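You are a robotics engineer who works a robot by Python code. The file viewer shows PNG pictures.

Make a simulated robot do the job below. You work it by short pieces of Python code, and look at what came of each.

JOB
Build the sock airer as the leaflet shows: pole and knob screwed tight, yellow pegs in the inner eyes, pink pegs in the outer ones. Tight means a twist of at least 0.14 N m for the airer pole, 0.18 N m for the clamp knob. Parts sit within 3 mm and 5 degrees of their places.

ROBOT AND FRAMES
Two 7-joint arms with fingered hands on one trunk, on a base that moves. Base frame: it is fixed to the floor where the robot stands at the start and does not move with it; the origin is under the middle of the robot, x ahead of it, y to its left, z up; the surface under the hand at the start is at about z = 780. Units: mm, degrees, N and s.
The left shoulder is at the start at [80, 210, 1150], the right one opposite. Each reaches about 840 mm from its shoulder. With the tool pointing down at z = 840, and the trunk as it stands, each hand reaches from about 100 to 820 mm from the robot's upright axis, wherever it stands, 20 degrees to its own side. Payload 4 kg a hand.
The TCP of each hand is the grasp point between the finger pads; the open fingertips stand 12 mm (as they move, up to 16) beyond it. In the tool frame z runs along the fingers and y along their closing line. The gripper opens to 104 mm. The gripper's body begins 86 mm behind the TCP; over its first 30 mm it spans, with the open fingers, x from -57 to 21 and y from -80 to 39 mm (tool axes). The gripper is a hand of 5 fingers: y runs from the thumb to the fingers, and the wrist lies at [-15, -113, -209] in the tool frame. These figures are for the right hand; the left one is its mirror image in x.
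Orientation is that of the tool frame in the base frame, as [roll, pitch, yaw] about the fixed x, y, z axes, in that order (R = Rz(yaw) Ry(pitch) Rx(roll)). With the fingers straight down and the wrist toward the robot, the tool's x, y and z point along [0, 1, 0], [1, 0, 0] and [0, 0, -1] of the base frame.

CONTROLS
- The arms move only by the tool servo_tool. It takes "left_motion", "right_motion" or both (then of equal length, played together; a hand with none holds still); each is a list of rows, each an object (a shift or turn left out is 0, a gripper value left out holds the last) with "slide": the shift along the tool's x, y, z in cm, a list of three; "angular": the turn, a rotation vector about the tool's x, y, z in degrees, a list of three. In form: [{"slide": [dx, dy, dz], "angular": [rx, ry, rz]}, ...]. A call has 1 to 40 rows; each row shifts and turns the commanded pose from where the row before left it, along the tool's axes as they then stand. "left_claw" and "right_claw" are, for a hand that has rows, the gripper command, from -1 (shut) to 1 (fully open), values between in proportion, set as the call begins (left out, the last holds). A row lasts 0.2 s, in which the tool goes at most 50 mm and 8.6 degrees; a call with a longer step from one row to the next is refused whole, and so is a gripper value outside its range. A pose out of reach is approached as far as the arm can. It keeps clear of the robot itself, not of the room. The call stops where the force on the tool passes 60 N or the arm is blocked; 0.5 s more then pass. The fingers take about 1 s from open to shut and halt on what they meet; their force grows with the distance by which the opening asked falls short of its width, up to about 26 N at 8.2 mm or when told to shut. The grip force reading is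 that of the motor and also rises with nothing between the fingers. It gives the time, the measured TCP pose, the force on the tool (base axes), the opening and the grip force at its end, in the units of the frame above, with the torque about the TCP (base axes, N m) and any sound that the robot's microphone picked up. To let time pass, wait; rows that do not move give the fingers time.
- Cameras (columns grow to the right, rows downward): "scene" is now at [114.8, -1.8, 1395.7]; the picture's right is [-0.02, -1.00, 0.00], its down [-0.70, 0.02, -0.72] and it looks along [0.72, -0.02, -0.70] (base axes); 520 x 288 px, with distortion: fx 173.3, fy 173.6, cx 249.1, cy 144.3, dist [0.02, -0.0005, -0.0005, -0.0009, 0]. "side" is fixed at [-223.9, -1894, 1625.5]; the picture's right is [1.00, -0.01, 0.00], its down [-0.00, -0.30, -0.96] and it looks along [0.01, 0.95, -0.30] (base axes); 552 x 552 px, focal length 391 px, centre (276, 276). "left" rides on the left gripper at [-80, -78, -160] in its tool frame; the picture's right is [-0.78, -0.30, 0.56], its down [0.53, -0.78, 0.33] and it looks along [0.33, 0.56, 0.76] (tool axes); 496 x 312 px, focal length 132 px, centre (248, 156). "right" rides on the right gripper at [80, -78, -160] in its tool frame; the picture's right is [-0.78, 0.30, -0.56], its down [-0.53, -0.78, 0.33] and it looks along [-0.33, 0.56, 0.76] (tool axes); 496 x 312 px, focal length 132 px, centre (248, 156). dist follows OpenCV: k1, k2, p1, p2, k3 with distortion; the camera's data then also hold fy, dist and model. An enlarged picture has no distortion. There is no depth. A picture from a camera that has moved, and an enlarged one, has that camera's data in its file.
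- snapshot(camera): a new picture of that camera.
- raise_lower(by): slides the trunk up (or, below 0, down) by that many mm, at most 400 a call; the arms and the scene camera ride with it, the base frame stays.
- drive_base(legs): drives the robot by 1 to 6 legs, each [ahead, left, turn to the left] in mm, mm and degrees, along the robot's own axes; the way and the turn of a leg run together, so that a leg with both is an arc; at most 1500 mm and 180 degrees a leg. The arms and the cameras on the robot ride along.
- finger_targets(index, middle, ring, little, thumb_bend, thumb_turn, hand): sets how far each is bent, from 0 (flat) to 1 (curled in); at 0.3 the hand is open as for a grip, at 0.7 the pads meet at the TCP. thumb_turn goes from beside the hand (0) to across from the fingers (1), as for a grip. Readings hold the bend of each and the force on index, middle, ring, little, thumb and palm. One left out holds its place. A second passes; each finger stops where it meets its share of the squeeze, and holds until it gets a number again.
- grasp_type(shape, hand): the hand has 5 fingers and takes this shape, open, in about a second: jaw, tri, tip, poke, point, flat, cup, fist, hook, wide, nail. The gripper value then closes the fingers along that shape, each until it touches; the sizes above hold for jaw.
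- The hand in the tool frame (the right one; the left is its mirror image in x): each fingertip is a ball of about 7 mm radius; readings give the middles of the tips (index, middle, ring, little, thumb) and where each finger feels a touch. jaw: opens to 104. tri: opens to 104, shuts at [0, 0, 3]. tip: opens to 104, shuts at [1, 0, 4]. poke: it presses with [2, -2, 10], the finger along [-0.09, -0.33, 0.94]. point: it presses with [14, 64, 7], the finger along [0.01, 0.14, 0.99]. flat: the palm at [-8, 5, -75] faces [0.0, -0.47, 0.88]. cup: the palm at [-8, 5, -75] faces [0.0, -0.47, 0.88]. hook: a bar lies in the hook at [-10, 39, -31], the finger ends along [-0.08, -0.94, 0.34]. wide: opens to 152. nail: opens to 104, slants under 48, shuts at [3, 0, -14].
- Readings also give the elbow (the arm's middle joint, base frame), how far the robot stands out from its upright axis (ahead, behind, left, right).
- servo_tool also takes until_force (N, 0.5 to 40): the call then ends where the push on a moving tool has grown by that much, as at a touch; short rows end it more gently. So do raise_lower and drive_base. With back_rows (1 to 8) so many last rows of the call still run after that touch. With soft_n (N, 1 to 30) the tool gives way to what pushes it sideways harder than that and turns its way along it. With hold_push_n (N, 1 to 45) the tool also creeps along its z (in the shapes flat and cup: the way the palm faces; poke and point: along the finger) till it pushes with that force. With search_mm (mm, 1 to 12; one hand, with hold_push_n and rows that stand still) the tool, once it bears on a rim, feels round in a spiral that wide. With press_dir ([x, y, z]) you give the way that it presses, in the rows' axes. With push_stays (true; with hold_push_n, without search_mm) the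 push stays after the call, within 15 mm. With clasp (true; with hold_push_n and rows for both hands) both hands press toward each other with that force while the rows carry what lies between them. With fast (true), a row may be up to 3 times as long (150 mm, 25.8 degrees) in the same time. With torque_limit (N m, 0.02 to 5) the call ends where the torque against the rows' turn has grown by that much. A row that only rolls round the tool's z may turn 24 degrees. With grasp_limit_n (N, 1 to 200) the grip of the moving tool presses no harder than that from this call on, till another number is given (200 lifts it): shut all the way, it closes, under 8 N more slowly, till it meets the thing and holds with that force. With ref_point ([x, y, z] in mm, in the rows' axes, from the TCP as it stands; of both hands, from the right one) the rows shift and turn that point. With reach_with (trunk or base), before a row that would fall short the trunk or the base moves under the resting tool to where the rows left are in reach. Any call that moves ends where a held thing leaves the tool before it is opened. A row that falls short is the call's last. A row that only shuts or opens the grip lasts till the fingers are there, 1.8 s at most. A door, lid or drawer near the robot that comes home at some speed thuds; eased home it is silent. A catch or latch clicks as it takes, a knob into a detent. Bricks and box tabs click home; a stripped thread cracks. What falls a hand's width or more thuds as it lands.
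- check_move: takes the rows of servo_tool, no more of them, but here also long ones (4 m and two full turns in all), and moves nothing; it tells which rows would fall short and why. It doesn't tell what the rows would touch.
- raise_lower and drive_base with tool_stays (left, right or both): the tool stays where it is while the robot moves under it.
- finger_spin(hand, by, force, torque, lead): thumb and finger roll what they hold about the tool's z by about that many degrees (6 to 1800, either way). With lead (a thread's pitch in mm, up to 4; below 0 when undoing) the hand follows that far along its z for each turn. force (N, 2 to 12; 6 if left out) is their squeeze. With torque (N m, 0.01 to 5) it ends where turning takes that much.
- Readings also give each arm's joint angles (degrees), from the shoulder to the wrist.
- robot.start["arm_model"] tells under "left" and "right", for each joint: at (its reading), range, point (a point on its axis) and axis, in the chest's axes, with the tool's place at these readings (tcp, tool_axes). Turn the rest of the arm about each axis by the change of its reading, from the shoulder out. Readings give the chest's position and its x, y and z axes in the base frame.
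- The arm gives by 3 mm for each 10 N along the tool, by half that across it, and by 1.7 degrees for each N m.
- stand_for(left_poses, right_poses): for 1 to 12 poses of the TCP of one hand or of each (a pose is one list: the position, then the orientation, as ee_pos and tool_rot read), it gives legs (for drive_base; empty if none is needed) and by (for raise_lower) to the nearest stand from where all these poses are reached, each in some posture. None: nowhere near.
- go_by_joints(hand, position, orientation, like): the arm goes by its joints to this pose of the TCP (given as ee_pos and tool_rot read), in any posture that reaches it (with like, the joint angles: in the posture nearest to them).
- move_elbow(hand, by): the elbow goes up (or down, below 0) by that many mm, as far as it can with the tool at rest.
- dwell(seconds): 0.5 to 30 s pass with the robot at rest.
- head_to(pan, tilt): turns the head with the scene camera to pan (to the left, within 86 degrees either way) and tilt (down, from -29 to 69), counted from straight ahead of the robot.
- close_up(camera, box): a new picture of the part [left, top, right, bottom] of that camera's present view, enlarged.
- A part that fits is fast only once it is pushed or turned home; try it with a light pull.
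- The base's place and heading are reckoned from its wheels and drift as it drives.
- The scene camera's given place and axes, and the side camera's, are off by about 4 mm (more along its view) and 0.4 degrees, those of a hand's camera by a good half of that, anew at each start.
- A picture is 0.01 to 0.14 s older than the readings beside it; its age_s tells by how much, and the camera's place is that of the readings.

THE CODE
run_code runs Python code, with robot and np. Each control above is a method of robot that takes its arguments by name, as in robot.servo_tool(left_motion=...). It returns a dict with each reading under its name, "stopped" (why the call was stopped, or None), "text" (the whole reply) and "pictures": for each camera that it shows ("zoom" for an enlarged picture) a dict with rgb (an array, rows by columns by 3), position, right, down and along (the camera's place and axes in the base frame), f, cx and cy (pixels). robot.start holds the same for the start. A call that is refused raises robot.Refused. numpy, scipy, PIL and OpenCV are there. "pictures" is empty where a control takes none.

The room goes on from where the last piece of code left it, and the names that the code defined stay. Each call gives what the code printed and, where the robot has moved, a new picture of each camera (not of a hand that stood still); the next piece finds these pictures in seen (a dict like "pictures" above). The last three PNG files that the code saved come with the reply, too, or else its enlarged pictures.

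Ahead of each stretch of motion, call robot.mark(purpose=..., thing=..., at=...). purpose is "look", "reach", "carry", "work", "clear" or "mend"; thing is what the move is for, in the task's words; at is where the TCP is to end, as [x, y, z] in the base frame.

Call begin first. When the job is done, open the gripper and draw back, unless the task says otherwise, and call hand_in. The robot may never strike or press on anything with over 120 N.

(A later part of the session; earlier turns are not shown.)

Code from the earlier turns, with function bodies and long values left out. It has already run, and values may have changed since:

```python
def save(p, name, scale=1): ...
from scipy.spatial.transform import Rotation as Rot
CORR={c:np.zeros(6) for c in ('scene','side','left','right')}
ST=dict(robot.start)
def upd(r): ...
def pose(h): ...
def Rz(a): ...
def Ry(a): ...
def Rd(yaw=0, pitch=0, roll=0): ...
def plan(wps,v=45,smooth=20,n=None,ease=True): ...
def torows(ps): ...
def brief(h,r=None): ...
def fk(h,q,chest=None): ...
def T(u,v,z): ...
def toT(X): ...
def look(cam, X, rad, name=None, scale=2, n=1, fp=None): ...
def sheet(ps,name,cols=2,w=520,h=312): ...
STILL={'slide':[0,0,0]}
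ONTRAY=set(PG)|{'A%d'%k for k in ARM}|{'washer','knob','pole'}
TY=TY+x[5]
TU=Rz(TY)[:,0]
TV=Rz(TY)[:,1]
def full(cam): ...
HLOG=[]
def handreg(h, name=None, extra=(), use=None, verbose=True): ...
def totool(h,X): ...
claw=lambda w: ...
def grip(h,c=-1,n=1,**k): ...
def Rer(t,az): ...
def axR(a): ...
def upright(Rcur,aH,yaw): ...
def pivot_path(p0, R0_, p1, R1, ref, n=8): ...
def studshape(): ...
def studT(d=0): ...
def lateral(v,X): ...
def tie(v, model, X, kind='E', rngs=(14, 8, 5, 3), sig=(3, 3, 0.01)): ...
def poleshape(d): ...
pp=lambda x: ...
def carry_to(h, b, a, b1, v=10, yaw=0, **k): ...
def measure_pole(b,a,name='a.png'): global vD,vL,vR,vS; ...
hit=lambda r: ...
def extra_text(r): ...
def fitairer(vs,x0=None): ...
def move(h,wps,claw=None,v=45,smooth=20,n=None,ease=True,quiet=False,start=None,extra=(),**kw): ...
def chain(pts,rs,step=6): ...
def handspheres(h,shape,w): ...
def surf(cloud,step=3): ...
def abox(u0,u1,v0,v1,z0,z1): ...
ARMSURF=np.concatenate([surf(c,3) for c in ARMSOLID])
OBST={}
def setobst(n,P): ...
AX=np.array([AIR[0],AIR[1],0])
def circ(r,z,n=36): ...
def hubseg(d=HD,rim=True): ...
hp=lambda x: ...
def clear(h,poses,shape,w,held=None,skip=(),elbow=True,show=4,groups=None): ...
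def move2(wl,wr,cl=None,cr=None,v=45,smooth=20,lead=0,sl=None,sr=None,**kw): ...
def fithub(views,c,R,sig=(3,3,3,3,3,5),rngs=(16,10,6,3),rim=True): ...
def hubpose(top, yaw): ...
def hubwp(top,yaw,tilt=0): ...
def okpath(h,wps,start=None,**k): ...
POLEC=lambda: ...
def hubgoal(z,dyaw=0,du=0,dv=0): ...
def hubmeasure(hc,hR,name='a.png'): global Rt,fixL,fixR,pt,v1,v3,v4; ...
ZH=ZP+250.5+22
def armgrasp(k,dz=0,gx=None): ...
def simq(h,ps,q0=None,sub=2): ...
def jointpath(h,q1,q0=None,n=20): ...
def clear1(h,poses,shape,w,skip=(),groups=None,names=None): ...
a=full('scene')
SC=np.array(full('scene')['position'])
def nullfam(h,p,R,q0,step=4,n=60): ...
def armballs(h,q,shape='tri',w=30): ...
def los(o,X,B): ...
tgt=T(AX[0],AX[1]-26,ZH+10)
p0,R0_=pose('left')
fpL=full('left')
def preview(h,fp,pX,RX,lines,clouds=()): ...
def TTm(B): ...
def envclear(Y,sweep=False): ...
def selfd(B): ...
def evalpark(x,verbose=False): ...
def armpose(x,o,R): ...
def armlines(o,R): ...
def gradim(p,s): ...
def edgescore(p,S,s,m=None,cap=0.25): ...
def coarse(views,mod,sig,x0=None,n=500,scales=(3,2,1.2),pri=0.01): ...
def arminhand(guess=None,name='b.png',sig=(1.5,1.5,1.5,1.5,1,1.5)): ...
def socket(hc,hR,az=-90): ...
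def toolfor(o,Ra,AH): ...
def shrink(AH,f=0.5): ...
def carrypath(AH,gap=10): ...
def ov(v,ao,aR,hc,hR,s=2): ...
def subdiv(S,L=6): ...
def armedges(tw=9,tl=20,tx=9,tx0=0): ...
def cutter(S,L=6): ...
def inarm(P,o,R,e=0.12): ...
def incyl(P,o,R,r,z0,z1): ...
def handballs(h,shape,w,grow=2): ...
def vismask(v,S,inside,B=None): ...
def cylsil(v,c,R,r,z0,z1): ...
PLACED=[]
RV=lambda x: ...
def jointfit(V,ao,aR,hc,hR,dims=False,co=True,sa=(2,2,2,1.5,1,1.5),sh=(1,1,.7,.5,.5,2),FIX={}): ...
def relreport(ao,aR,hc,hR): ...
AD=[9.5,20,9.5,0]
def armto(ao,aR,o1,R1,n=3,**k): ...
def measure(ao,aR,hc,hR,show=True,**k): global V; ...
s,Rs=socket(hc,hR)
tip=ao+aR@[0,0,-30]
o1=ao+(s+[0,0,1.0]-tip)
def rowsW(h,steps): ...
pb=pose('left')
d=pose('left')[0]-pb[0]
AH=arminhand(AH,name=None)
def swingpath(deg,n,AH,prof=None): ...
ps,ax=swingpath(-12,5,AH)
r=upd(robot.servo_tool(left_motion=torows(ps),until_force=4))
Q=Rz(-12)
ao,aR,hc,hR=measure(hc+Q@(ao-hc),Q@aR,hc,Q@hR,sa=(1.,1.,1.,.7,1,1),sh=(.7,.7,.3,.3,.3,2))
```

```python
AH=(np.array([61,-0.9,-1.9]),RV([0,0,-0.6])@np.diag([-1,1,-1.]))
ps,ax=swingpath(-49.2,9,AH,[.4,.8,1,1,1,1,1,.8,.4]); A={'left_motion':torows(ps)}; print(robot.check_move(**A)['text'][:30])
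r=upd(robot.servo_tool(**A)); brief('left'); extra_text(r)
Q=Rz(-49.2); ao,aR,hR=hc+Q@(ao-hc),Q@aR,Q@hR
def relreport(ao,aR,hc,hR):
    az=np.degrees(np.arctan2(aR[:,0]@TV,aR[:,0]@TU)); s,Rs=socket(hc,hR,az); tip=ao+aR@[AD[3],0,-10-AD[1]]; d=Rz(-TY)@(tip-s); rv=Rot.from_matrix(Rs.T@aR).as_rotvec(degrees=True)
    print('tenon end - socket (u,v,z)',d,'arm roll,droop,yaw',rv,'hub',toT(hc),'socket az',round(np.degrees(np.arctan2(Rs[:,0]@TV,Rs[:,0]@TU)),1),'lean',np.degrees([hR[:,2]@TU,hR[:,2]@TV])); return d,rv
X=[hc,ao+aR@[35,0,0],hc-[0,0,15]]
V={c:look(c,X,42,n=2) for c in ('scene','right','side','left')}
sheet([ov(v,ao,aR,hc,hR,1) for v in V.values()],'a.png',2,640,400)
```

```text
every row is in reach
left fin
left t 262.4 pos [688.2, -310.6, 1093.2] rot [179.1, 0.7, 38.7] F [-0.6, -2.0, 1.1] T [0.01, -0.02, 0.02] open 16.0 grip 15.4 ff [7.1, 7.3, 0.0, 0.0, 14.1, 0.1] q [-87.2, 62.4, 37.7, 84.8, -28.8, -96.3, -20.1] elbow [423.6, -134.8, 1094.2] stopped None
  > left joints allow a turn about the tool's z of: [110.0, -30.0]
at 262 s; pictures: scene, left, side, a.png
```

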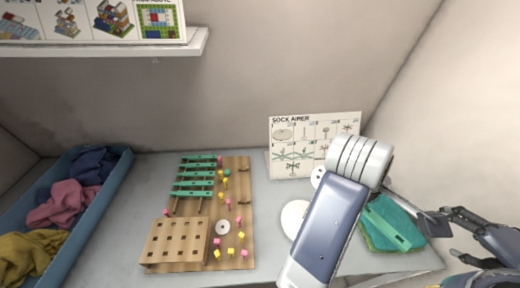

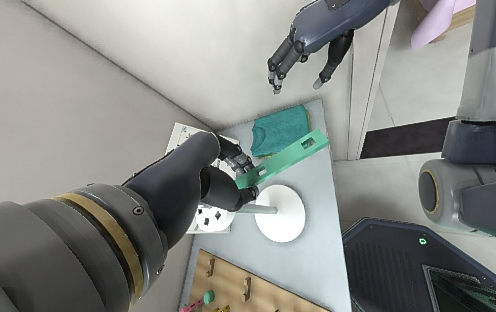

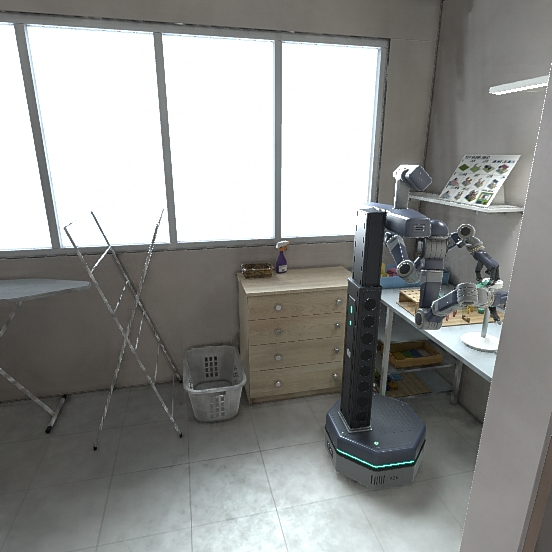

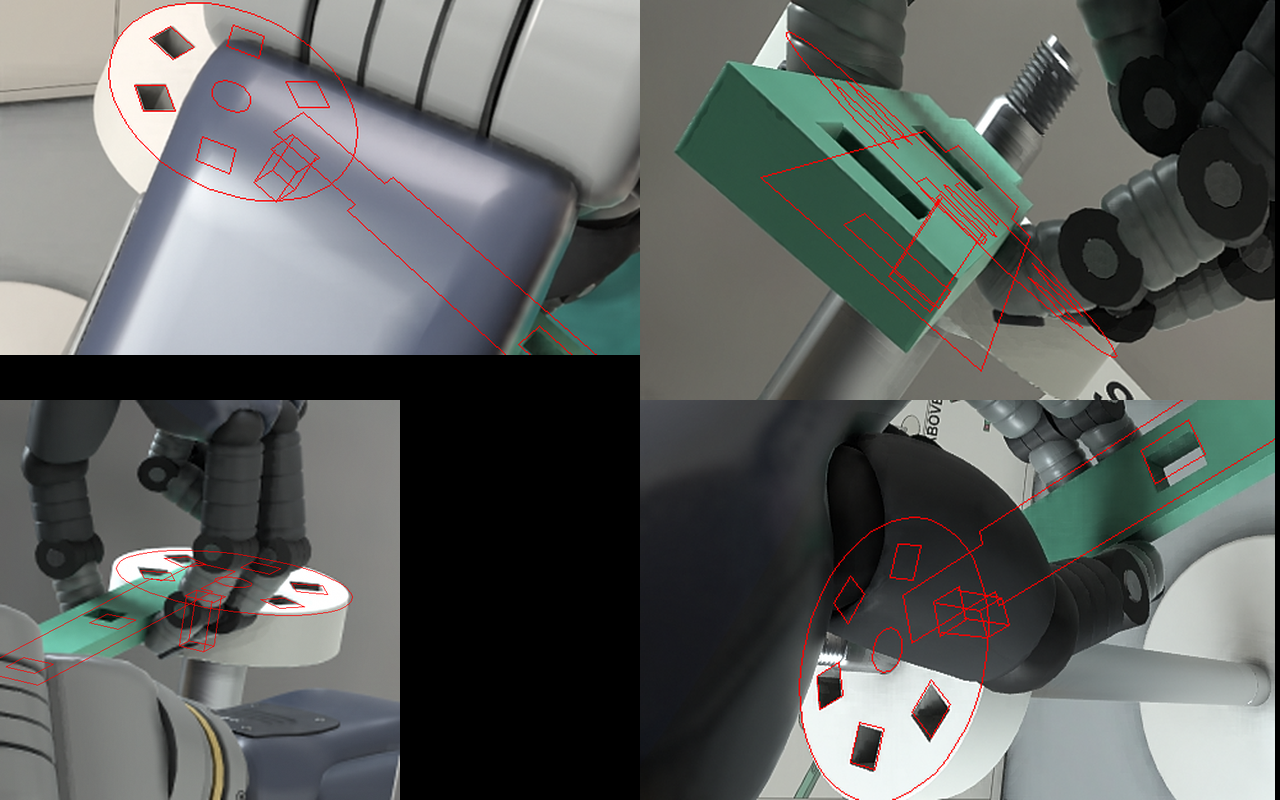

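```python
robot.mark(purpose='clear',thing='airer arm 1',at=(pose('left')[0]+[0,0,45]).tolist())
r=grip('left',claw(34),1)
V={c:look(c,X,42,n=2) for c in ('right','side','left')}
AH2=arminhand(AH,name=None,sig=(1.5,1.5,2,2,2,2))
sheet([ov(v,ao,aR,hc,hR,1) for v in V.values()],'a.png',2,640,400)
```

```text
left t 264.5 pos [688.2, -310.5, 1092.8] rot [179.2, 0.7, 39.0] F [0.1, 0.3, 0.5] T [-0.01, -0.01, 0.03] open 33.6 grip 0.0 ff [0.0, 0.0, 0.1, 0.0, 0.1, 0.0] q [-87.2, 62.4, 37.6, 84.8, -28.8, -96.3, -19.9] elbow [423.6, -134.8, 1094.2] stopped None
[[-9.3, 23.7, 4.3], [8.2, 23.2, 4.1], [24.8, -7.5, -55.1], [36.2, -9.0, -61.3], [0.3, -25.1, 3.1]] None
  > left joints allow a turn about the tool's z of: [110.0, -30.0]
arm in tool [58.3   1.65 -1.07] at grip [-1.17  0.86  8.29] rot [0.6  4.18 0.68] {'n': [376], 'med': 0.21, 'sd': array([0.13, 0.4 , 0.88, 0.38, 0.63, 0.29])}
at 265 s; pictures: scene, left, side, a.png
```

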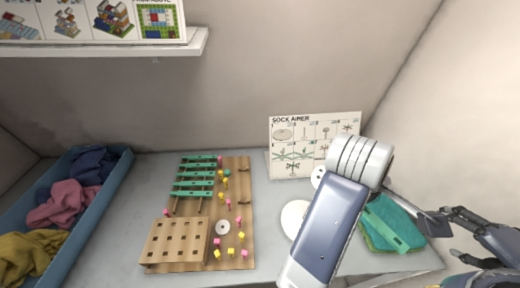

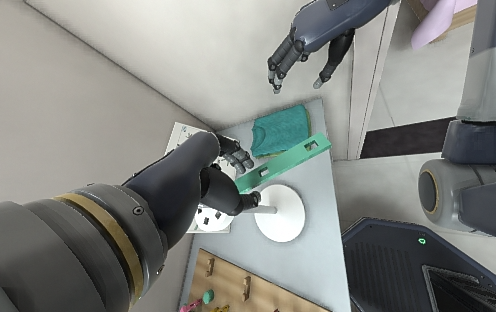

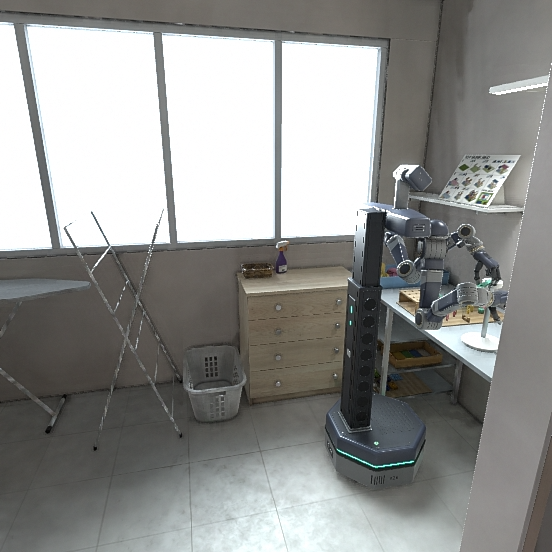

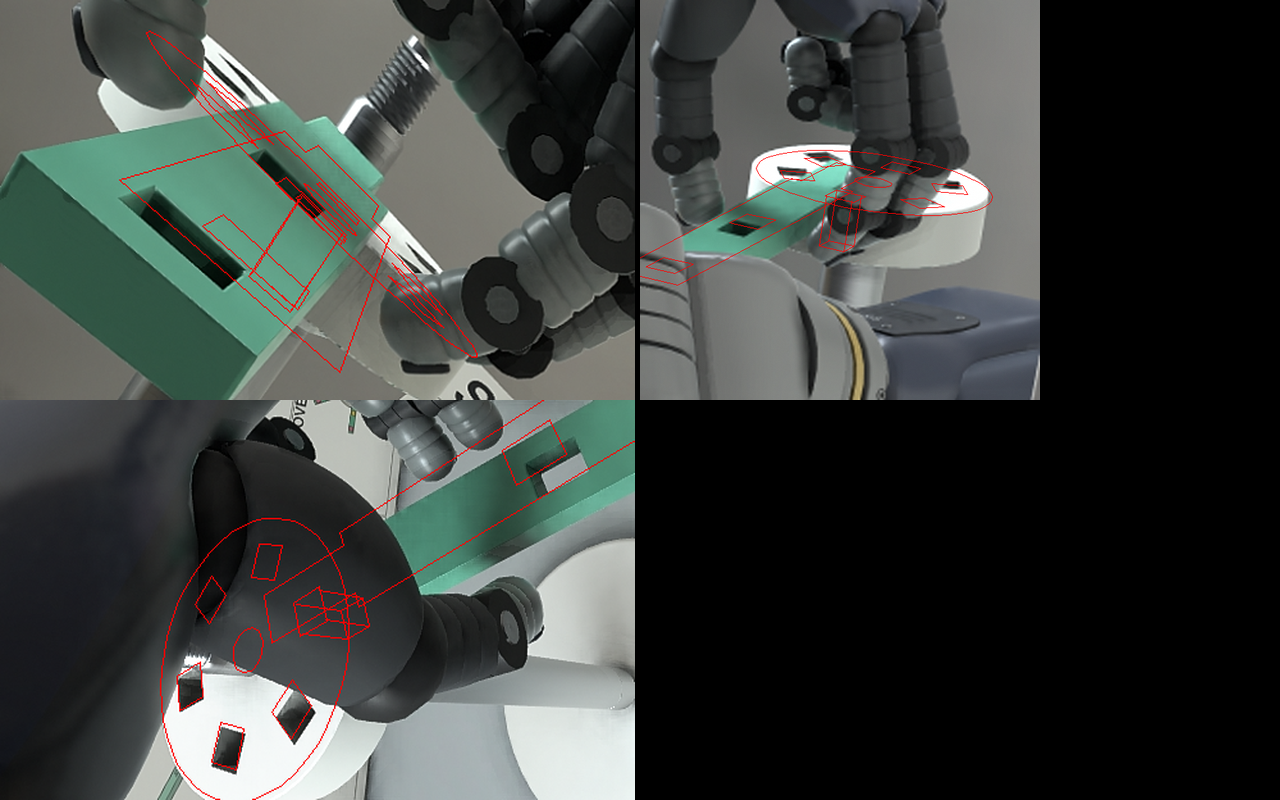

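```python
def sweepobst(azs,droop=3):
    P=[(ARMSURF@(Rz(a_)@Ry(droop)).T+[AX[0]+26.1*np.cos(np.radians(a_)),AX[1]+26.1*np.sin(np.radians(a_)),ZH+11]) for a_ in azs]
    setobst('placed',np.vstack(P))
BIAS=np.array([1.9,1.0,0.3])   # true minus read for the left hand over the tray
def topick(k,hov=32):
    p,R=pose('left'); t=toT(p); g=armgrasp(k); tg=toT(g[0]); G=g[0]-BIAS
    return [(p+[0,0,30],R),(T(t[0]+15,t[1]+30,1150),R),(T(min(tg[0]-60,215),50,1140),Rd(TY-15)),(T(tg[0]-10,235,960),g[1]),(G+[0,0,hov+35],g[1]),(G+[0,0,hov],g[1])]
sweepobst([-150]); wps=topick(2); o=clear('left',plan([pose('left')]+wps,v=10,smooth=25)[3:],'tri',33,show=5); print(okpath('left',wps,smooth=25))
oq=simq('left',plan([pose('left')]+wps,smooth=25)); print(np.round(oq[-1][0]),np.round(oq[-1][2]))
assert o[0][1][0]>5
robot.mark(purpose='reach',thing='airer arm 2',at=armgrasp(2)[0].tolist())
r=move('left',wps,smooth=25)
pt,Rt,fix=handreg('left'); print(toT(pt))
V={c:look(c,[hc,hc-[0,0,15],ao+aR@[60,0,0]],42,n=2) for c in ('scene','right','side')}
sheet([ov(v,ao,aR,hc,hR,1) for v in V.values()],'a.png',2,640,400)
```

```text
clear: [('placed', (9.8, 'fingers', 0)), ('A2', (21.0, 'indextip', 72)), ('A3', (24.3, 'indextip', 72)), ('pole', (24.5, 'fingers', 8)), ('rails', (33.0, 'fingers', 72))]
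(True, 19, 'every row is in reach')
[-48.  29.  80.  98.  -7. -72. -38.] [-81. 115. 980.]
19 rows; err [ 0.74 -1.12 -0.9 ] [ 0.   -0.   -0.07]
left t 269.4 pos [786.5, 236.5, 848.6] rot [180.0, 0.0, 99.8] F [-0.1, 0.0, 0.3] T [-0.01, -0.01, -0.03] open 33.6 grip 0.0 ff [0.1, 0.0, 0.1, 0.1, 0.1, 0.0] q [-50.3, 42.6, 94.2, 97.8, -13.8, -68.7, -52.5] elbow [522.1, -27.2, 1025.3] stopped None
  > left joints allow a turn about the tool's z of: [140.0, -190.0]
left true-read [3.5  1.14 0.5 ] [-0.03 -0.14  0.03] in tool [ 0.52  3.65 -0.5 ] {'n': [642, 611], 'med': 0.22, 'sd': array([0.14, 0.13, 0.25, 0.1 , 0.07, 0.05])}
[264.14 279.63 849.1 ]
at 269 s; pictures: scene, left, side, a.png
```

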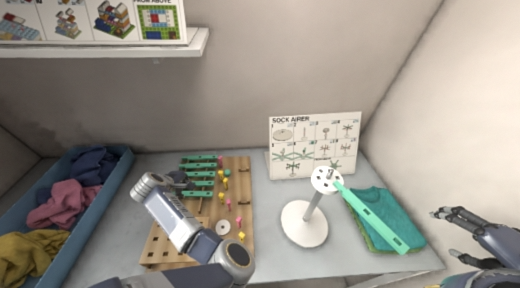

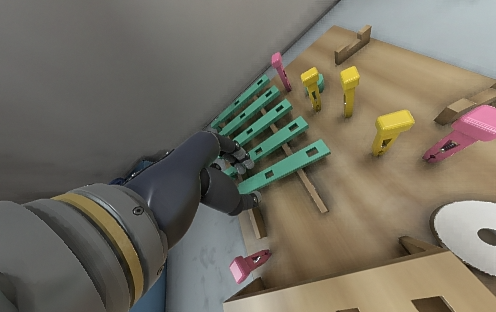

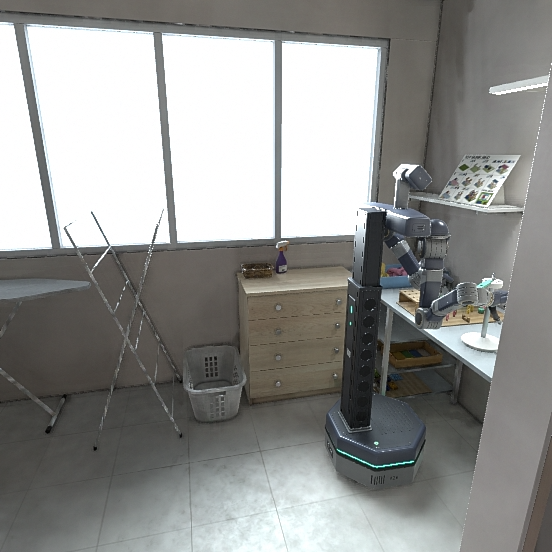

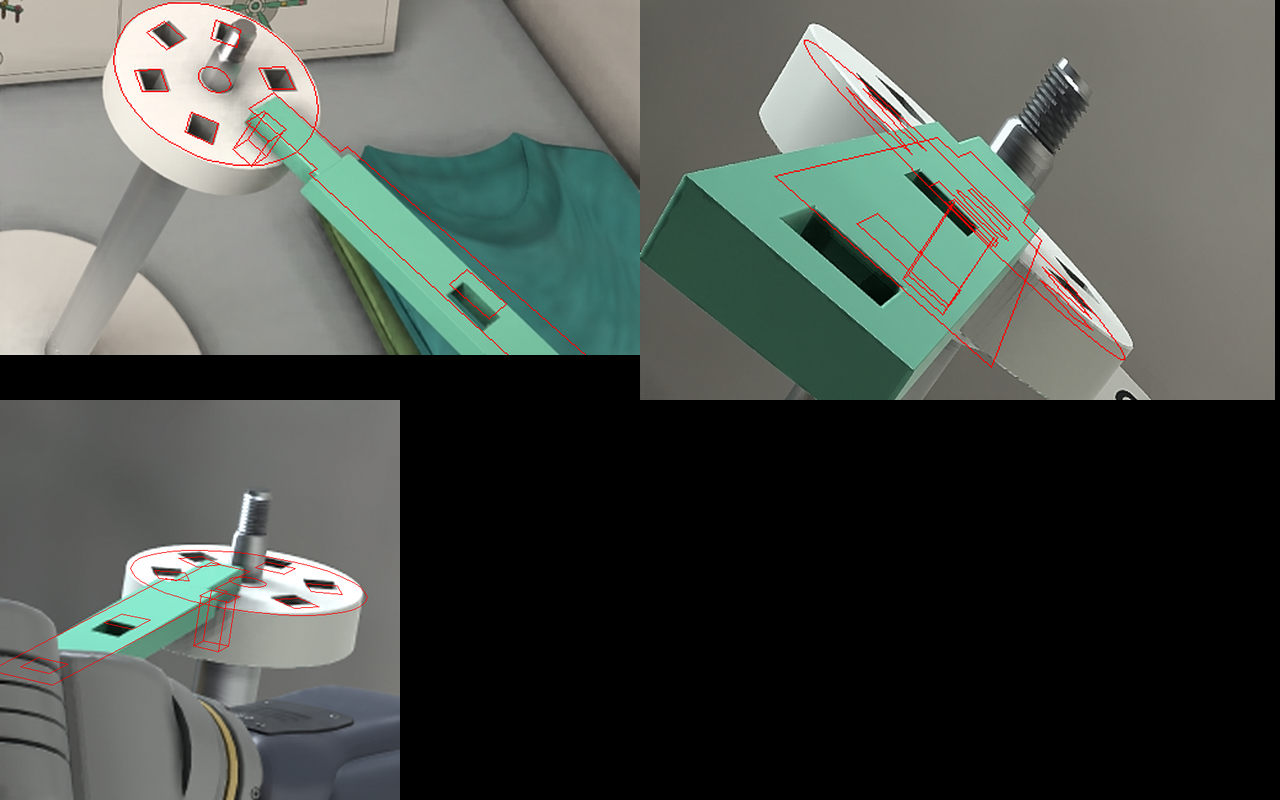

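```python
ao1,aR1=ao,aR@Ry(4)
(ao1,aR1),(hc,hR),x,info,ims=jointfit(V,ao1,aR1,hc,hR,sa=(1.5,1.5,1.5,2,2,2),sh=(1,1,.7,2,2,2)); print(info['n'],info['med'],x[12:]); relreport(ao1,aR1,hc,hR)
sheet(ims,'a.png',2,640,400)
```

```text
[358, 367, 351] 0.32 [0.56 1.72 3.51 0.72 0.12 0.05 0.76 4.85 0.03 0.65 0.4  0.05]
tenon end - socket (u,v,z) [  0.48   0.08 -19.45] arm roll,droop,yaw [0.67 3.7  0.07] hub [ 147.5  -203.39 1084.79] socket az -151.4 lean [-2.02 -0.18]
at 269 s; pictures: a.png
```

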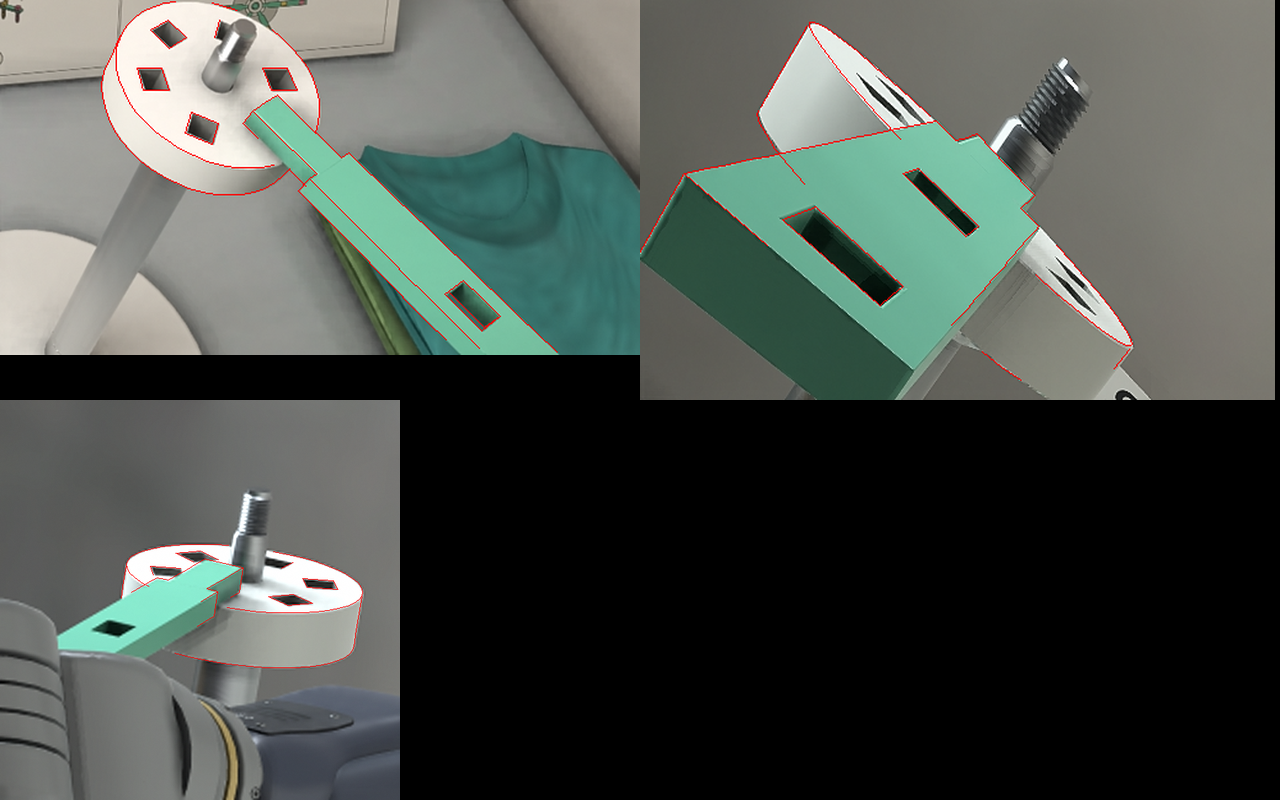

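```python
def pickarm(k):
    global pt,Rt,fix
    g=armgrasp(k); robot.mark(purpose='reach',thing='airer arm %d'%k,at=g[0].tolist())
    h=pt[2]-g[0][2]
    move('left',[(g[0]+[0,0,h*0.55],g[1]),(g[0]+[0,0,0.5],g[1])],start=(pt,Rt),v=12,smooth=8,quiet=True)
    pt,Rt,fix=handreg('left',verbose=False); e=toT(g[0])-toT(pt); print('left to go',e,'F',ST['left_contact_force'],ST['left_finger forces'])
    assert np.abs(e).max()<4
    e=e*[np.abs(e[0])>1.2,0,np.abs(e[2])>1.0]
    r=upd(robot.servo_tool(left_motion=rowsW('left',[e])+[STILL]*2,left_claw=-1,grasp_limit_n=15)); brief('left'); extra_text(r); print(r.get('left_touch'))
    ONTRAY.discard('A%d'%k); OBST.pop('A%d'%k)
pickarm(2)
AH=arminhand((np.array([60,1,-2.5]),Rz(1)@np.diag([-1,1,-1.])))
```

```text
left to go [-0.34  0.77 -0.04] F [0.9, 0.4, 0.6] [0.1, 0.1, 0.0, 0.0, 0.0, 0.1]
left t 272.0 pos [785.8, 236.6, 817.6] rot [180.0, 0.0, 99.9] F [-0.2, -0.3, 0.1] T [-0.01, -0.02, -0.01] open 16.1 grip 14.8 ff [8.4, 6.5, 0.1, 0.0, 14.8, 0.0] q [-51.3, 39.7, 96.6, 93.8, -10.5, -64.2, -52.9] elbow [510.6, -24.1, 1016.8] stopped None
  > left joints allow a turn about the tool's z of: [160.0, -50.0]
[[-9.4, 10.0, 3.7], [8.5, 8.9, 3.9], None, None, [0.1, -13.1, 2.8]]
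arm in tool [60.53 -5.76 -2.83] at grip [ 0.61 -3.94  2.75] rot [ 0.76  0.54 -1.8 ] {'n': [411], 'med': 0.09, 'sd': array([0.11, 0.31, 0.62, 0.29, 0.57, 0.28])}
at 272 s; pictures: scene, left, side, b.png
```

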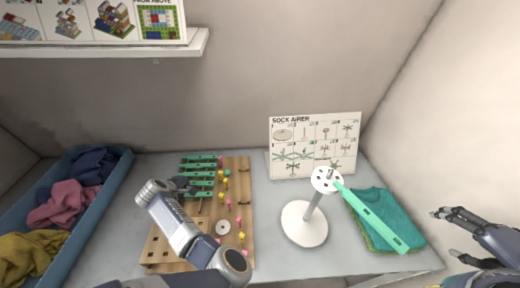

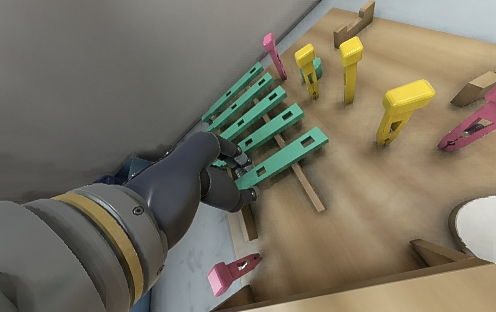

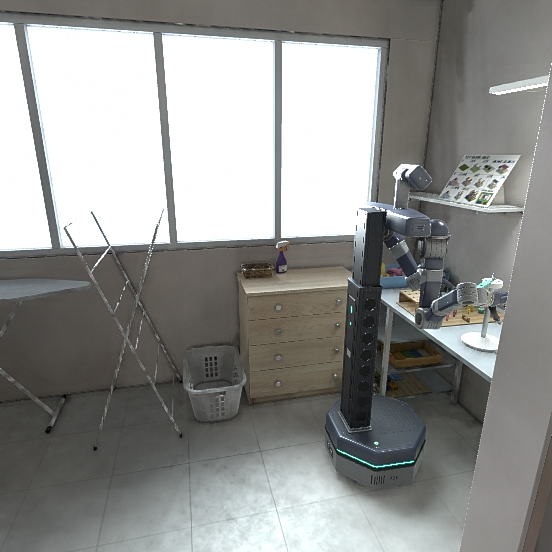

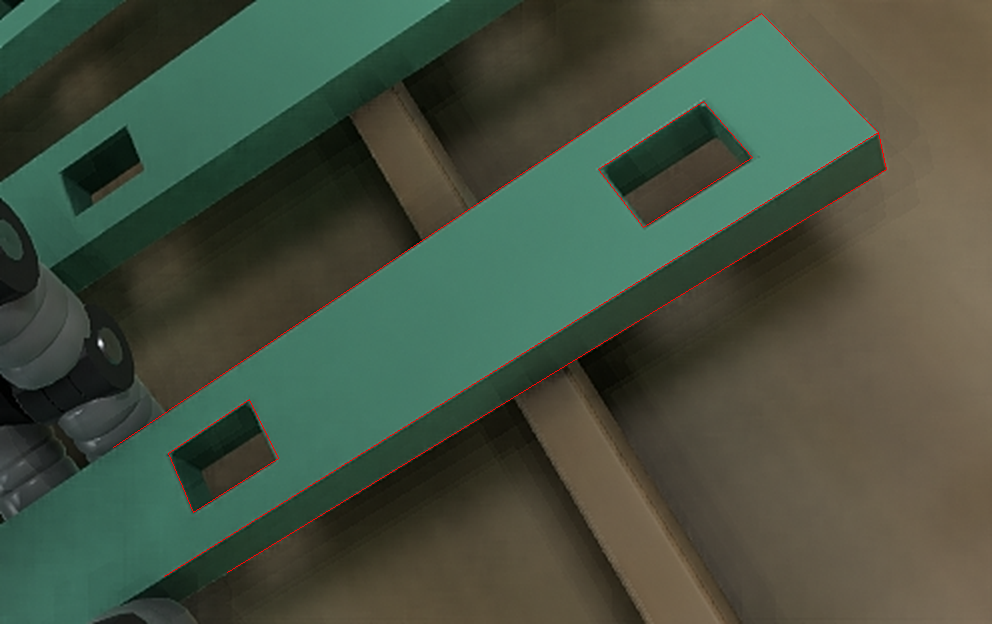

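```python
fp=full('left'); p,R=pose('left'); print(R.T@(np.array(fp['position'])-p), CORR['left']); r=robot.snapshot(camera='left'); print(r.get('left_ee_pos'),p, fk('left',ST['left_joint angles'])[0])
for l in HLOG[-8:]: print(l[0],l[1],l[4]-l[2])
AHn=(np.array([61,-2.5,-2.2]),RV([0,0,-1])@np.diag([-1,1,-1.]))
def socket(hc,hR,az=-90,f=0.5):
    best=None
    for k in range(6):
        d=hR@Rz(60*k)[:,0]; a_=np.degrees(np.arctan2(d@TV,d@TU)); e=(a_-az+180)%360-180
        if best is None or abs(e)<abs(best[0]): best=(e,hc+d*26.1,Rz(TY+a_))
    n=hR[:,2]*f+np.array([0,0,1-f]); return best[1],axR(n/np.linalg.norm(n))@best[2]
wps=carrypath(AHn,8); held=ARMSURF@AHn[1].T+AHn[0]
o=clear('left',plan([pose('left')]+wps,v=8,smooth=25)[5:],'tri',20,held=held,show=5,skip=('rails',)); print(okpath('left',wps,smooth=25))
oq=simq('left',plan([pose('left')]+wps,smooth=25)); print(np.round(oq[-1][0]),np.round(oq[-1][2]),los(SC,tgt,armballs('left',oq[-1][0])))
print(socket(hc,hR)); save(a,'a.png',0.3)
```

```text
[ -80.35  -80.51 -160.5 ] [ 3.29  0.93  0.26 -0.07  0.05  0.03]
None [785.8 236.6 817.6] [783.57 237.35 817.31]
left 238.5 [ 1.18  0.68 -1.26]
right 238.5 [-0.79  0.16  0.38]
right 245.8 [ 0.66 -1.15  0.21]
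left 245.8 [1.61 0.88 0.96]
left 248.8 [2.95 0.72 0.68]
left 250.1 [ 1.95  1.54 -0.5 ]
left 269.4 [3.5  1.14 0.5 ]
left 270.4 [ 2.73  1.12 -0.16]
clear: [('hub', (7.0, 'held', 101)), ('placed', (12.3, 'held', 101)), ('pole', (15.5, 'held', 99)), ('A3', (29.2, 'fingers', 0)), ('table', (36.3, 'held', 0))]
(True, 21, 'every row is in reach')
[-82.  82.  39.  41. -73. -89.  46.] [-134.  -59. 1191.] 36.214439701535156
(array([ 761.72, -284.04, 1084.69]), array([[ 0.15,  0.99, -0.02],
       [-0.99,  0.15, -0.  ],
       [-0.  ,  0.02,  1.  ]]))
at 272 s; pictures: scene, side, a.png
```

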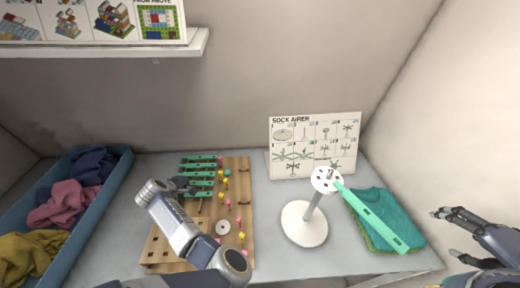

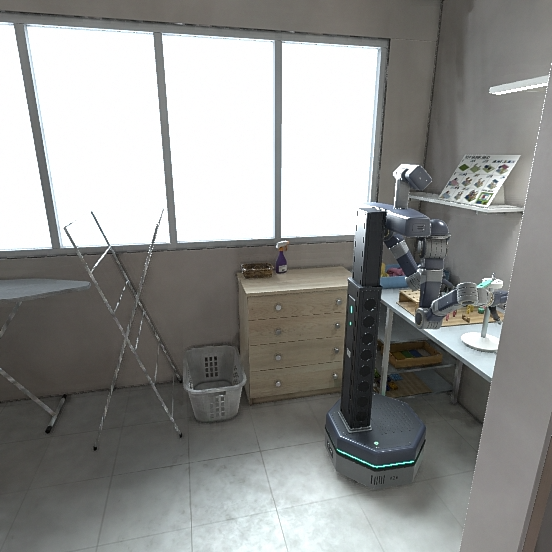

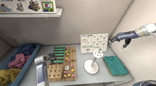

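```python
MOUNT={'left':np.array([-80,-78,-160.]),'right':np.array([80,-78,-160.])}
def poseread(h): return np.array(ST[h+'_ee_pos'],float), Rot.from_euler('xyz',ST[h+'_tool_rot'],degrees=True).as_matrix()
PC={}; PLOG=[]
def pose(h):
    key=(ST['t'],tuple(ST[h+'_ee_pos']))
    if PC.get(h,(None,))[0]!=key:
        p,R=poseread(h); f=robot.snapshot(camera=h)['pictures'][h]; q=np.array(f['position'],float)-R@MOUNT[h]
        PLOG.append((h,ST['t'],p-q,fk(h,ST[h+'_joint angles'])[0]-q)); PC[h]=(key,q,R)
    return PC[h][1].copy(),PC[h][2].copy()
print(R0_.T@(np.array(fpL['position'])-p0)); pose('left'); pose('right'); print(PLOG)
AH=arminhand(AH,name=None)
AHn=(np.array([61,-1.8,-2.2]),RV([0,0,-1])@np.diag([-1,1,-1.]))
wps=carrypath(AHn,8)
robot.mark(purpose='carry',thing='airer arm 2 to the hub',at=wps[-1][0].tolist())
r=move('left',wps,smooth=25); print(PLOG[-1])
PLACED[:]=[(ao1,aR1)]
AH=arminhand(AH,name=None); p,R=pose('left'); ao,aR=p+R@AH[0],R@AH[1]
ao,aR,hc,hR=measure(ao+[1.5,-1,-1.5],aR,hc,hR,sh=(.5,.5,.5,.5,.5,.7))
```

```text
[ -81.82  -77.97 -158.79]
[('left', 272.0, array([ 2.42,  0.78, -0.5 ]), array([ 0.18,  1.53, -0.79])), ('right', 272.0, array([-0.71,  0.57,  1.46]), array([-1.81,  0.25, -0.61]))]
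arm in tool [60.84 -3.43 -2.77] at grip [ 0.94 -1.52  3.01] rot [ 0.78  0.74 -1.89] {'n': [385], 'med': 0.1, 'sd': array([0.11, 0.35, 0.68, 0.31, 0.62, 0.31])}
21 rows; err [-0.27 -1.42  0.29] [-0.35  0.06  0.15]
left t 277.8 pos [771.0, -344.1, 1120.4] rot [179.1, 0.2, 97.6] F [-0.7, -0.2, 0.3] T [0.01, 0.03, 0.01] open 16.1 grip 15.2 ff [7.6, 6.4, 0.0, 0.0, 14.0, 0.0] q [-80.3, 80.3, 31.8, 42.7, -65.5, -91.7, 47.2] elbow [466.6, -157.3, 1177.4] stopped None
  > left joints allow a turn about the tool's z of: [120.0, 0.0]
('left', 277.8, array([-0.19,  1.61, -0.27]), array([-0.34,  1.52, -0.66]))
arm in tool [60.58 -1.19 -3.85] at grip [ 0.72 -1.5   2.62] rot [0.6  1.4  0.24] {'n': [397], 'med': 0.24, 'sd': array([0.11, 0.38, 0.79, 0.33, 0.63, 0.3 ])}
[379, 305, 337, 129] 0.34 [ 3.01  3.62  3.75 -0.65 -0.15  0.77  1.4   5.56 -0.3  -0.04  0.55 -0.47 -3.46  1.06  0.98 -0.03  0.11 -0.13]
tenon end - socket (u,v,z) [ 3.77 -2.23  8.13] arm roll,droop,yaw [-0.25  0.89 -1.03] hub [ 147.32 -203.41 1084.92] socket az -91.2 lean [-2.23 -0.78]
at 278 s; pictures: scene, left, side, a.png
```

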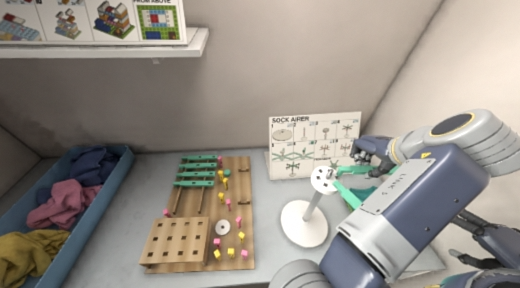

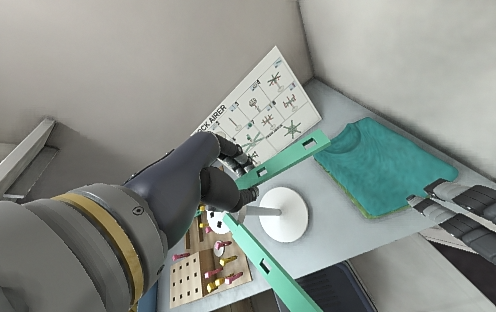

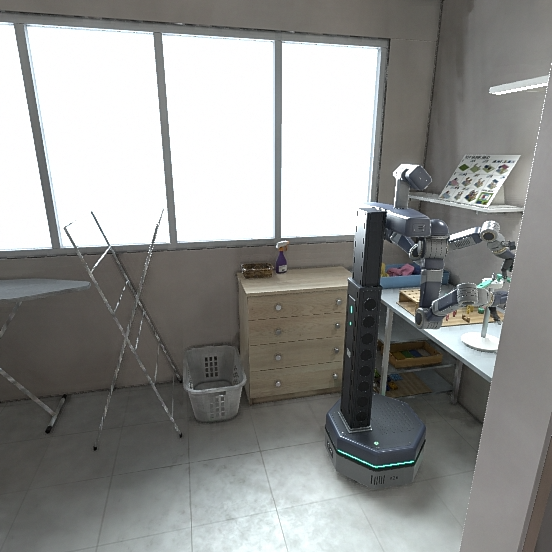

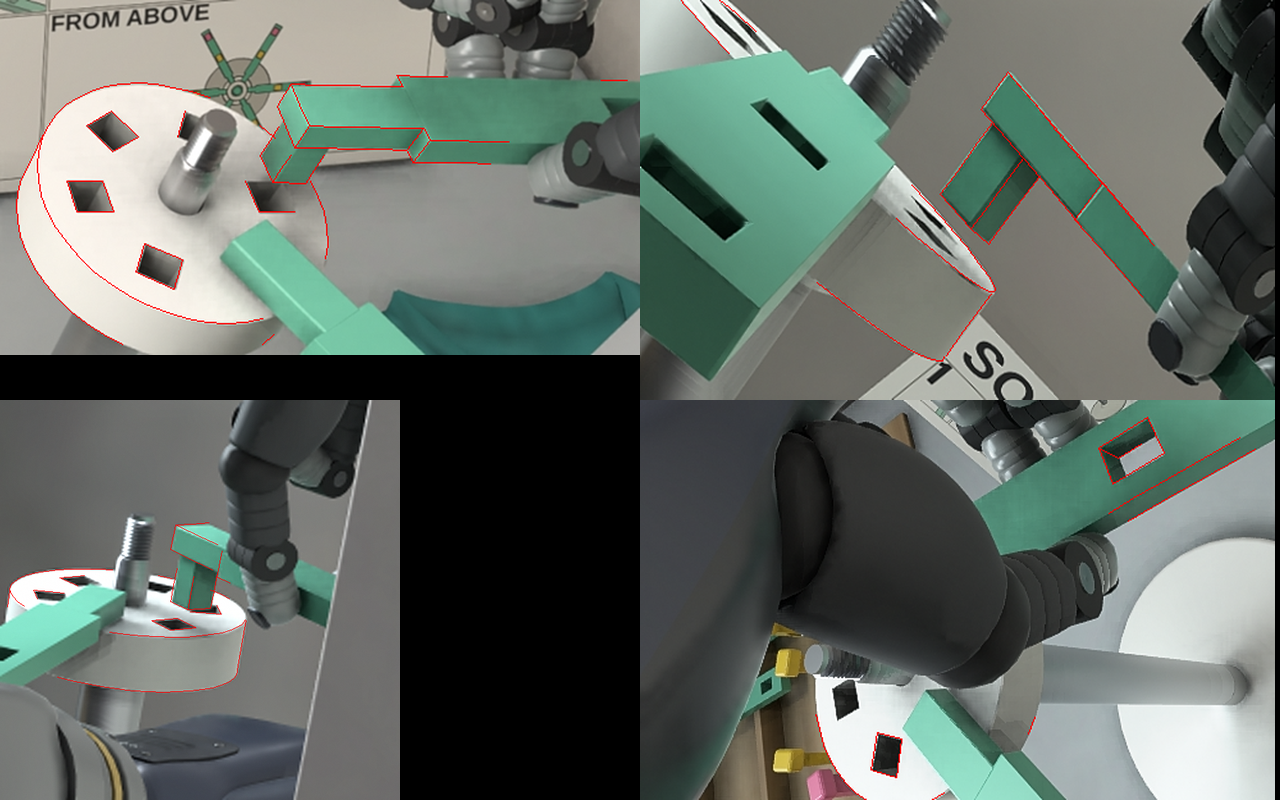

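```python
def align(gap,n=2,rot=True):
    global ao,aR,hc,hR
    s,Rs=socket(hc,hR); Rs=Rs if rot else aR; o1=s+hR[:,2]*gap+Rs@[0,0,30]; pb=pose('left')[0]; t0=ao+aR@[0,0,-30]
    armto(ao,aR,o1,Rs,n=n); print('cmd tenon',Rz(-TY)@(o1+Rs@[0,0,-30]-t0),'tcp moved',Rz(-TY)@(pose('left')[0]-pb))
    ao,aR,hc,hR=measure(o1,Rs,hc,hR,sa=(1.2,1.2,1.2,.7,.7,.7),sh=(.3,.3,.3,.3,.3,.3))
robot.mark(purpose='carry',thing='airer arm 2 into its hub socket',at=(pose('left')[0]-[3,-2,28]).tolist())
align(2.0,3)
```

```text
left t 278.8 pos [769.6, -341.4, 1115.7] rot [179.2, 0.5, 98.3] F [0.0, -0.3, -0.2] T [-0.02, -0.01, -0.05] open 15.6 grip 15.1 ff [8.3, 6.3, 0.0, 0.1, 14.5, 0.0] q [-80.9, 79.0, 31.9, 44.4, -65.4, -91.9, 47.6] elbow [462.3, -157.2, 1174.4] stopped None
  > left joints allow a turn about the tool's z of: [130.0, 0.0]
cmd tenon [-3.85  2.2  -6.13] tcp moved [-1.88  2.94 -5.95]
[405, 283, 301, 135] 0.33 [ 4.23  4.3   3.18 -0.71  0.18  0.72 -0.58  2.16  0.71 -0.1   0.4  -0.15 -3.18  0.59  0.34  0.04  0.1  -0.17]
tenon end - socket (u,v,z) [-1.21  0.58  2.78] arm roll,droop,yaw [-0.4   0.84  1.85] hub [ 147.22 -203.36 1085.06] socket az -91.2 lean [-2.2  -0.79]
at 279 s; pictures: scene, left, side, a.png
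```

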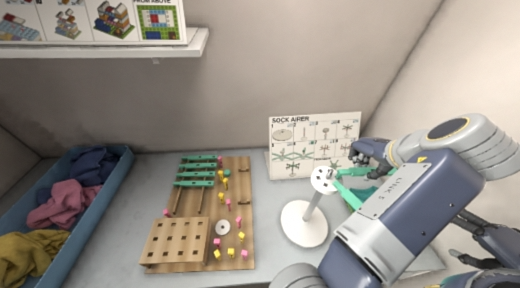

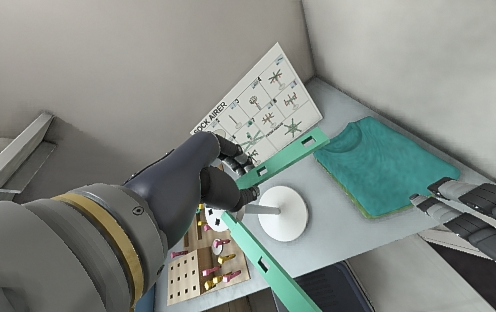

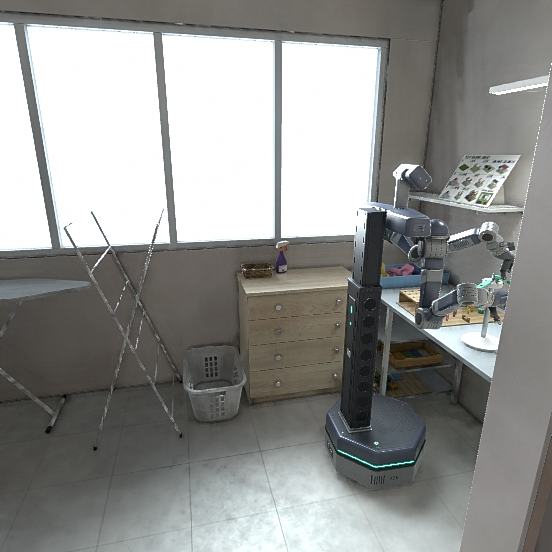

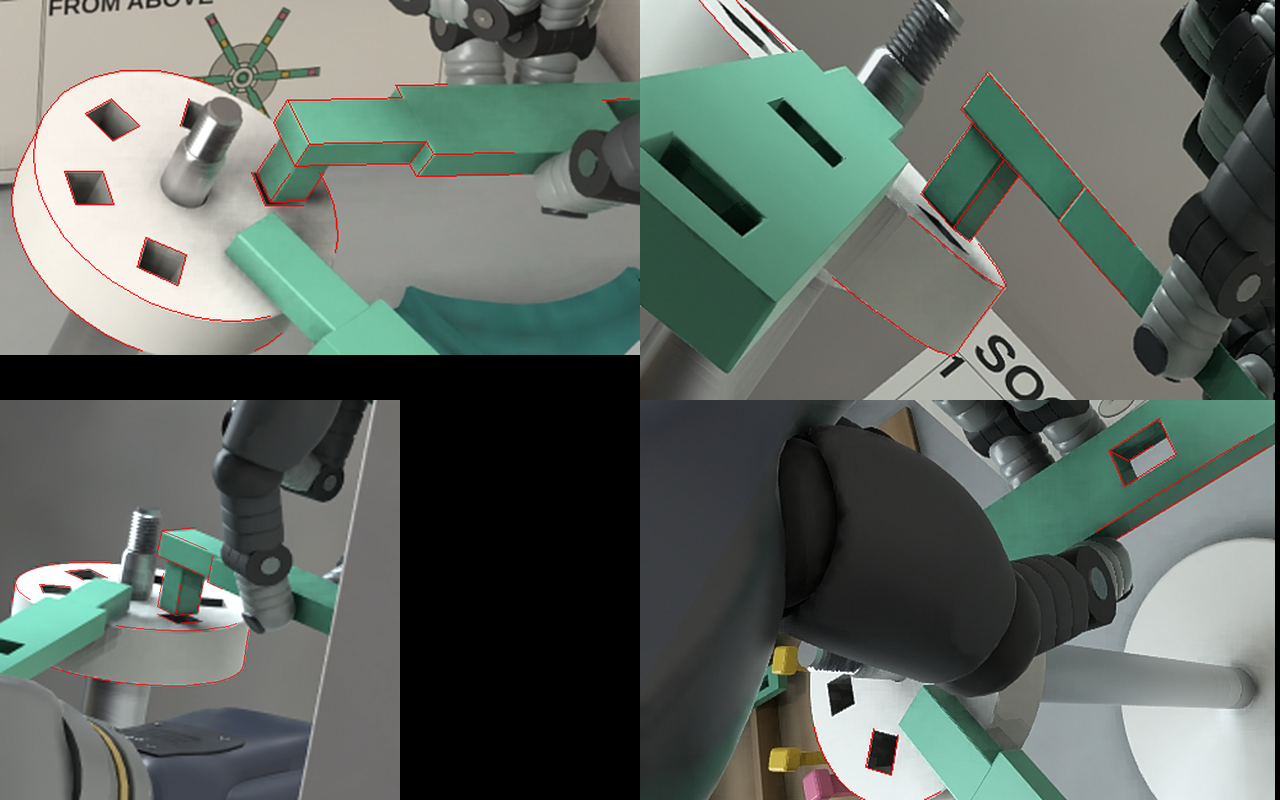

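```python
align(1.0,2)
```

```text
left t 279.6 pos [769.1, -341.2, 1114.3] rot [178.5, 1.6, 96.6] F [-0.2, -0.2, -0.9] T [0.03, -0.02, 0.0] open 15.6 grip 15.4 ff [8.2, 6.2, 0.0, 0.1, 14.4, 0.0] q [-81.7, 77.3, 32.0, 47.8, -64.4, -90.7, 45.6] elbow [458.1, -157.9, 1165.6] stopped None
  > left joints allow a turn about the tool's z of: [130.0, 0.0]
cmd tenon [ 1.17 -0.59 -1.78] tcp moved [-1.01  1.23 -0.09]
[402, 273, 274, 139] 0.37 [ 1.23  2.21  3.96 -0.09 -0.18  0.16  0.23  3.65  0.06 -0.08  0.32 -0.75 -3.74  1.87  1.47  0.19 -0.27 -0.1 ]
tenon end - socket (u,v,z) [-0.05 -0.35 -0.23] arm roll,droop,yaw [-0.5  -1.05  0.04] hub [ 147.28 -203.37 1085.19] socket az -91.2 lean [-2.2 -0.8]
at 280 s; pictures: scene, side, a.png
```

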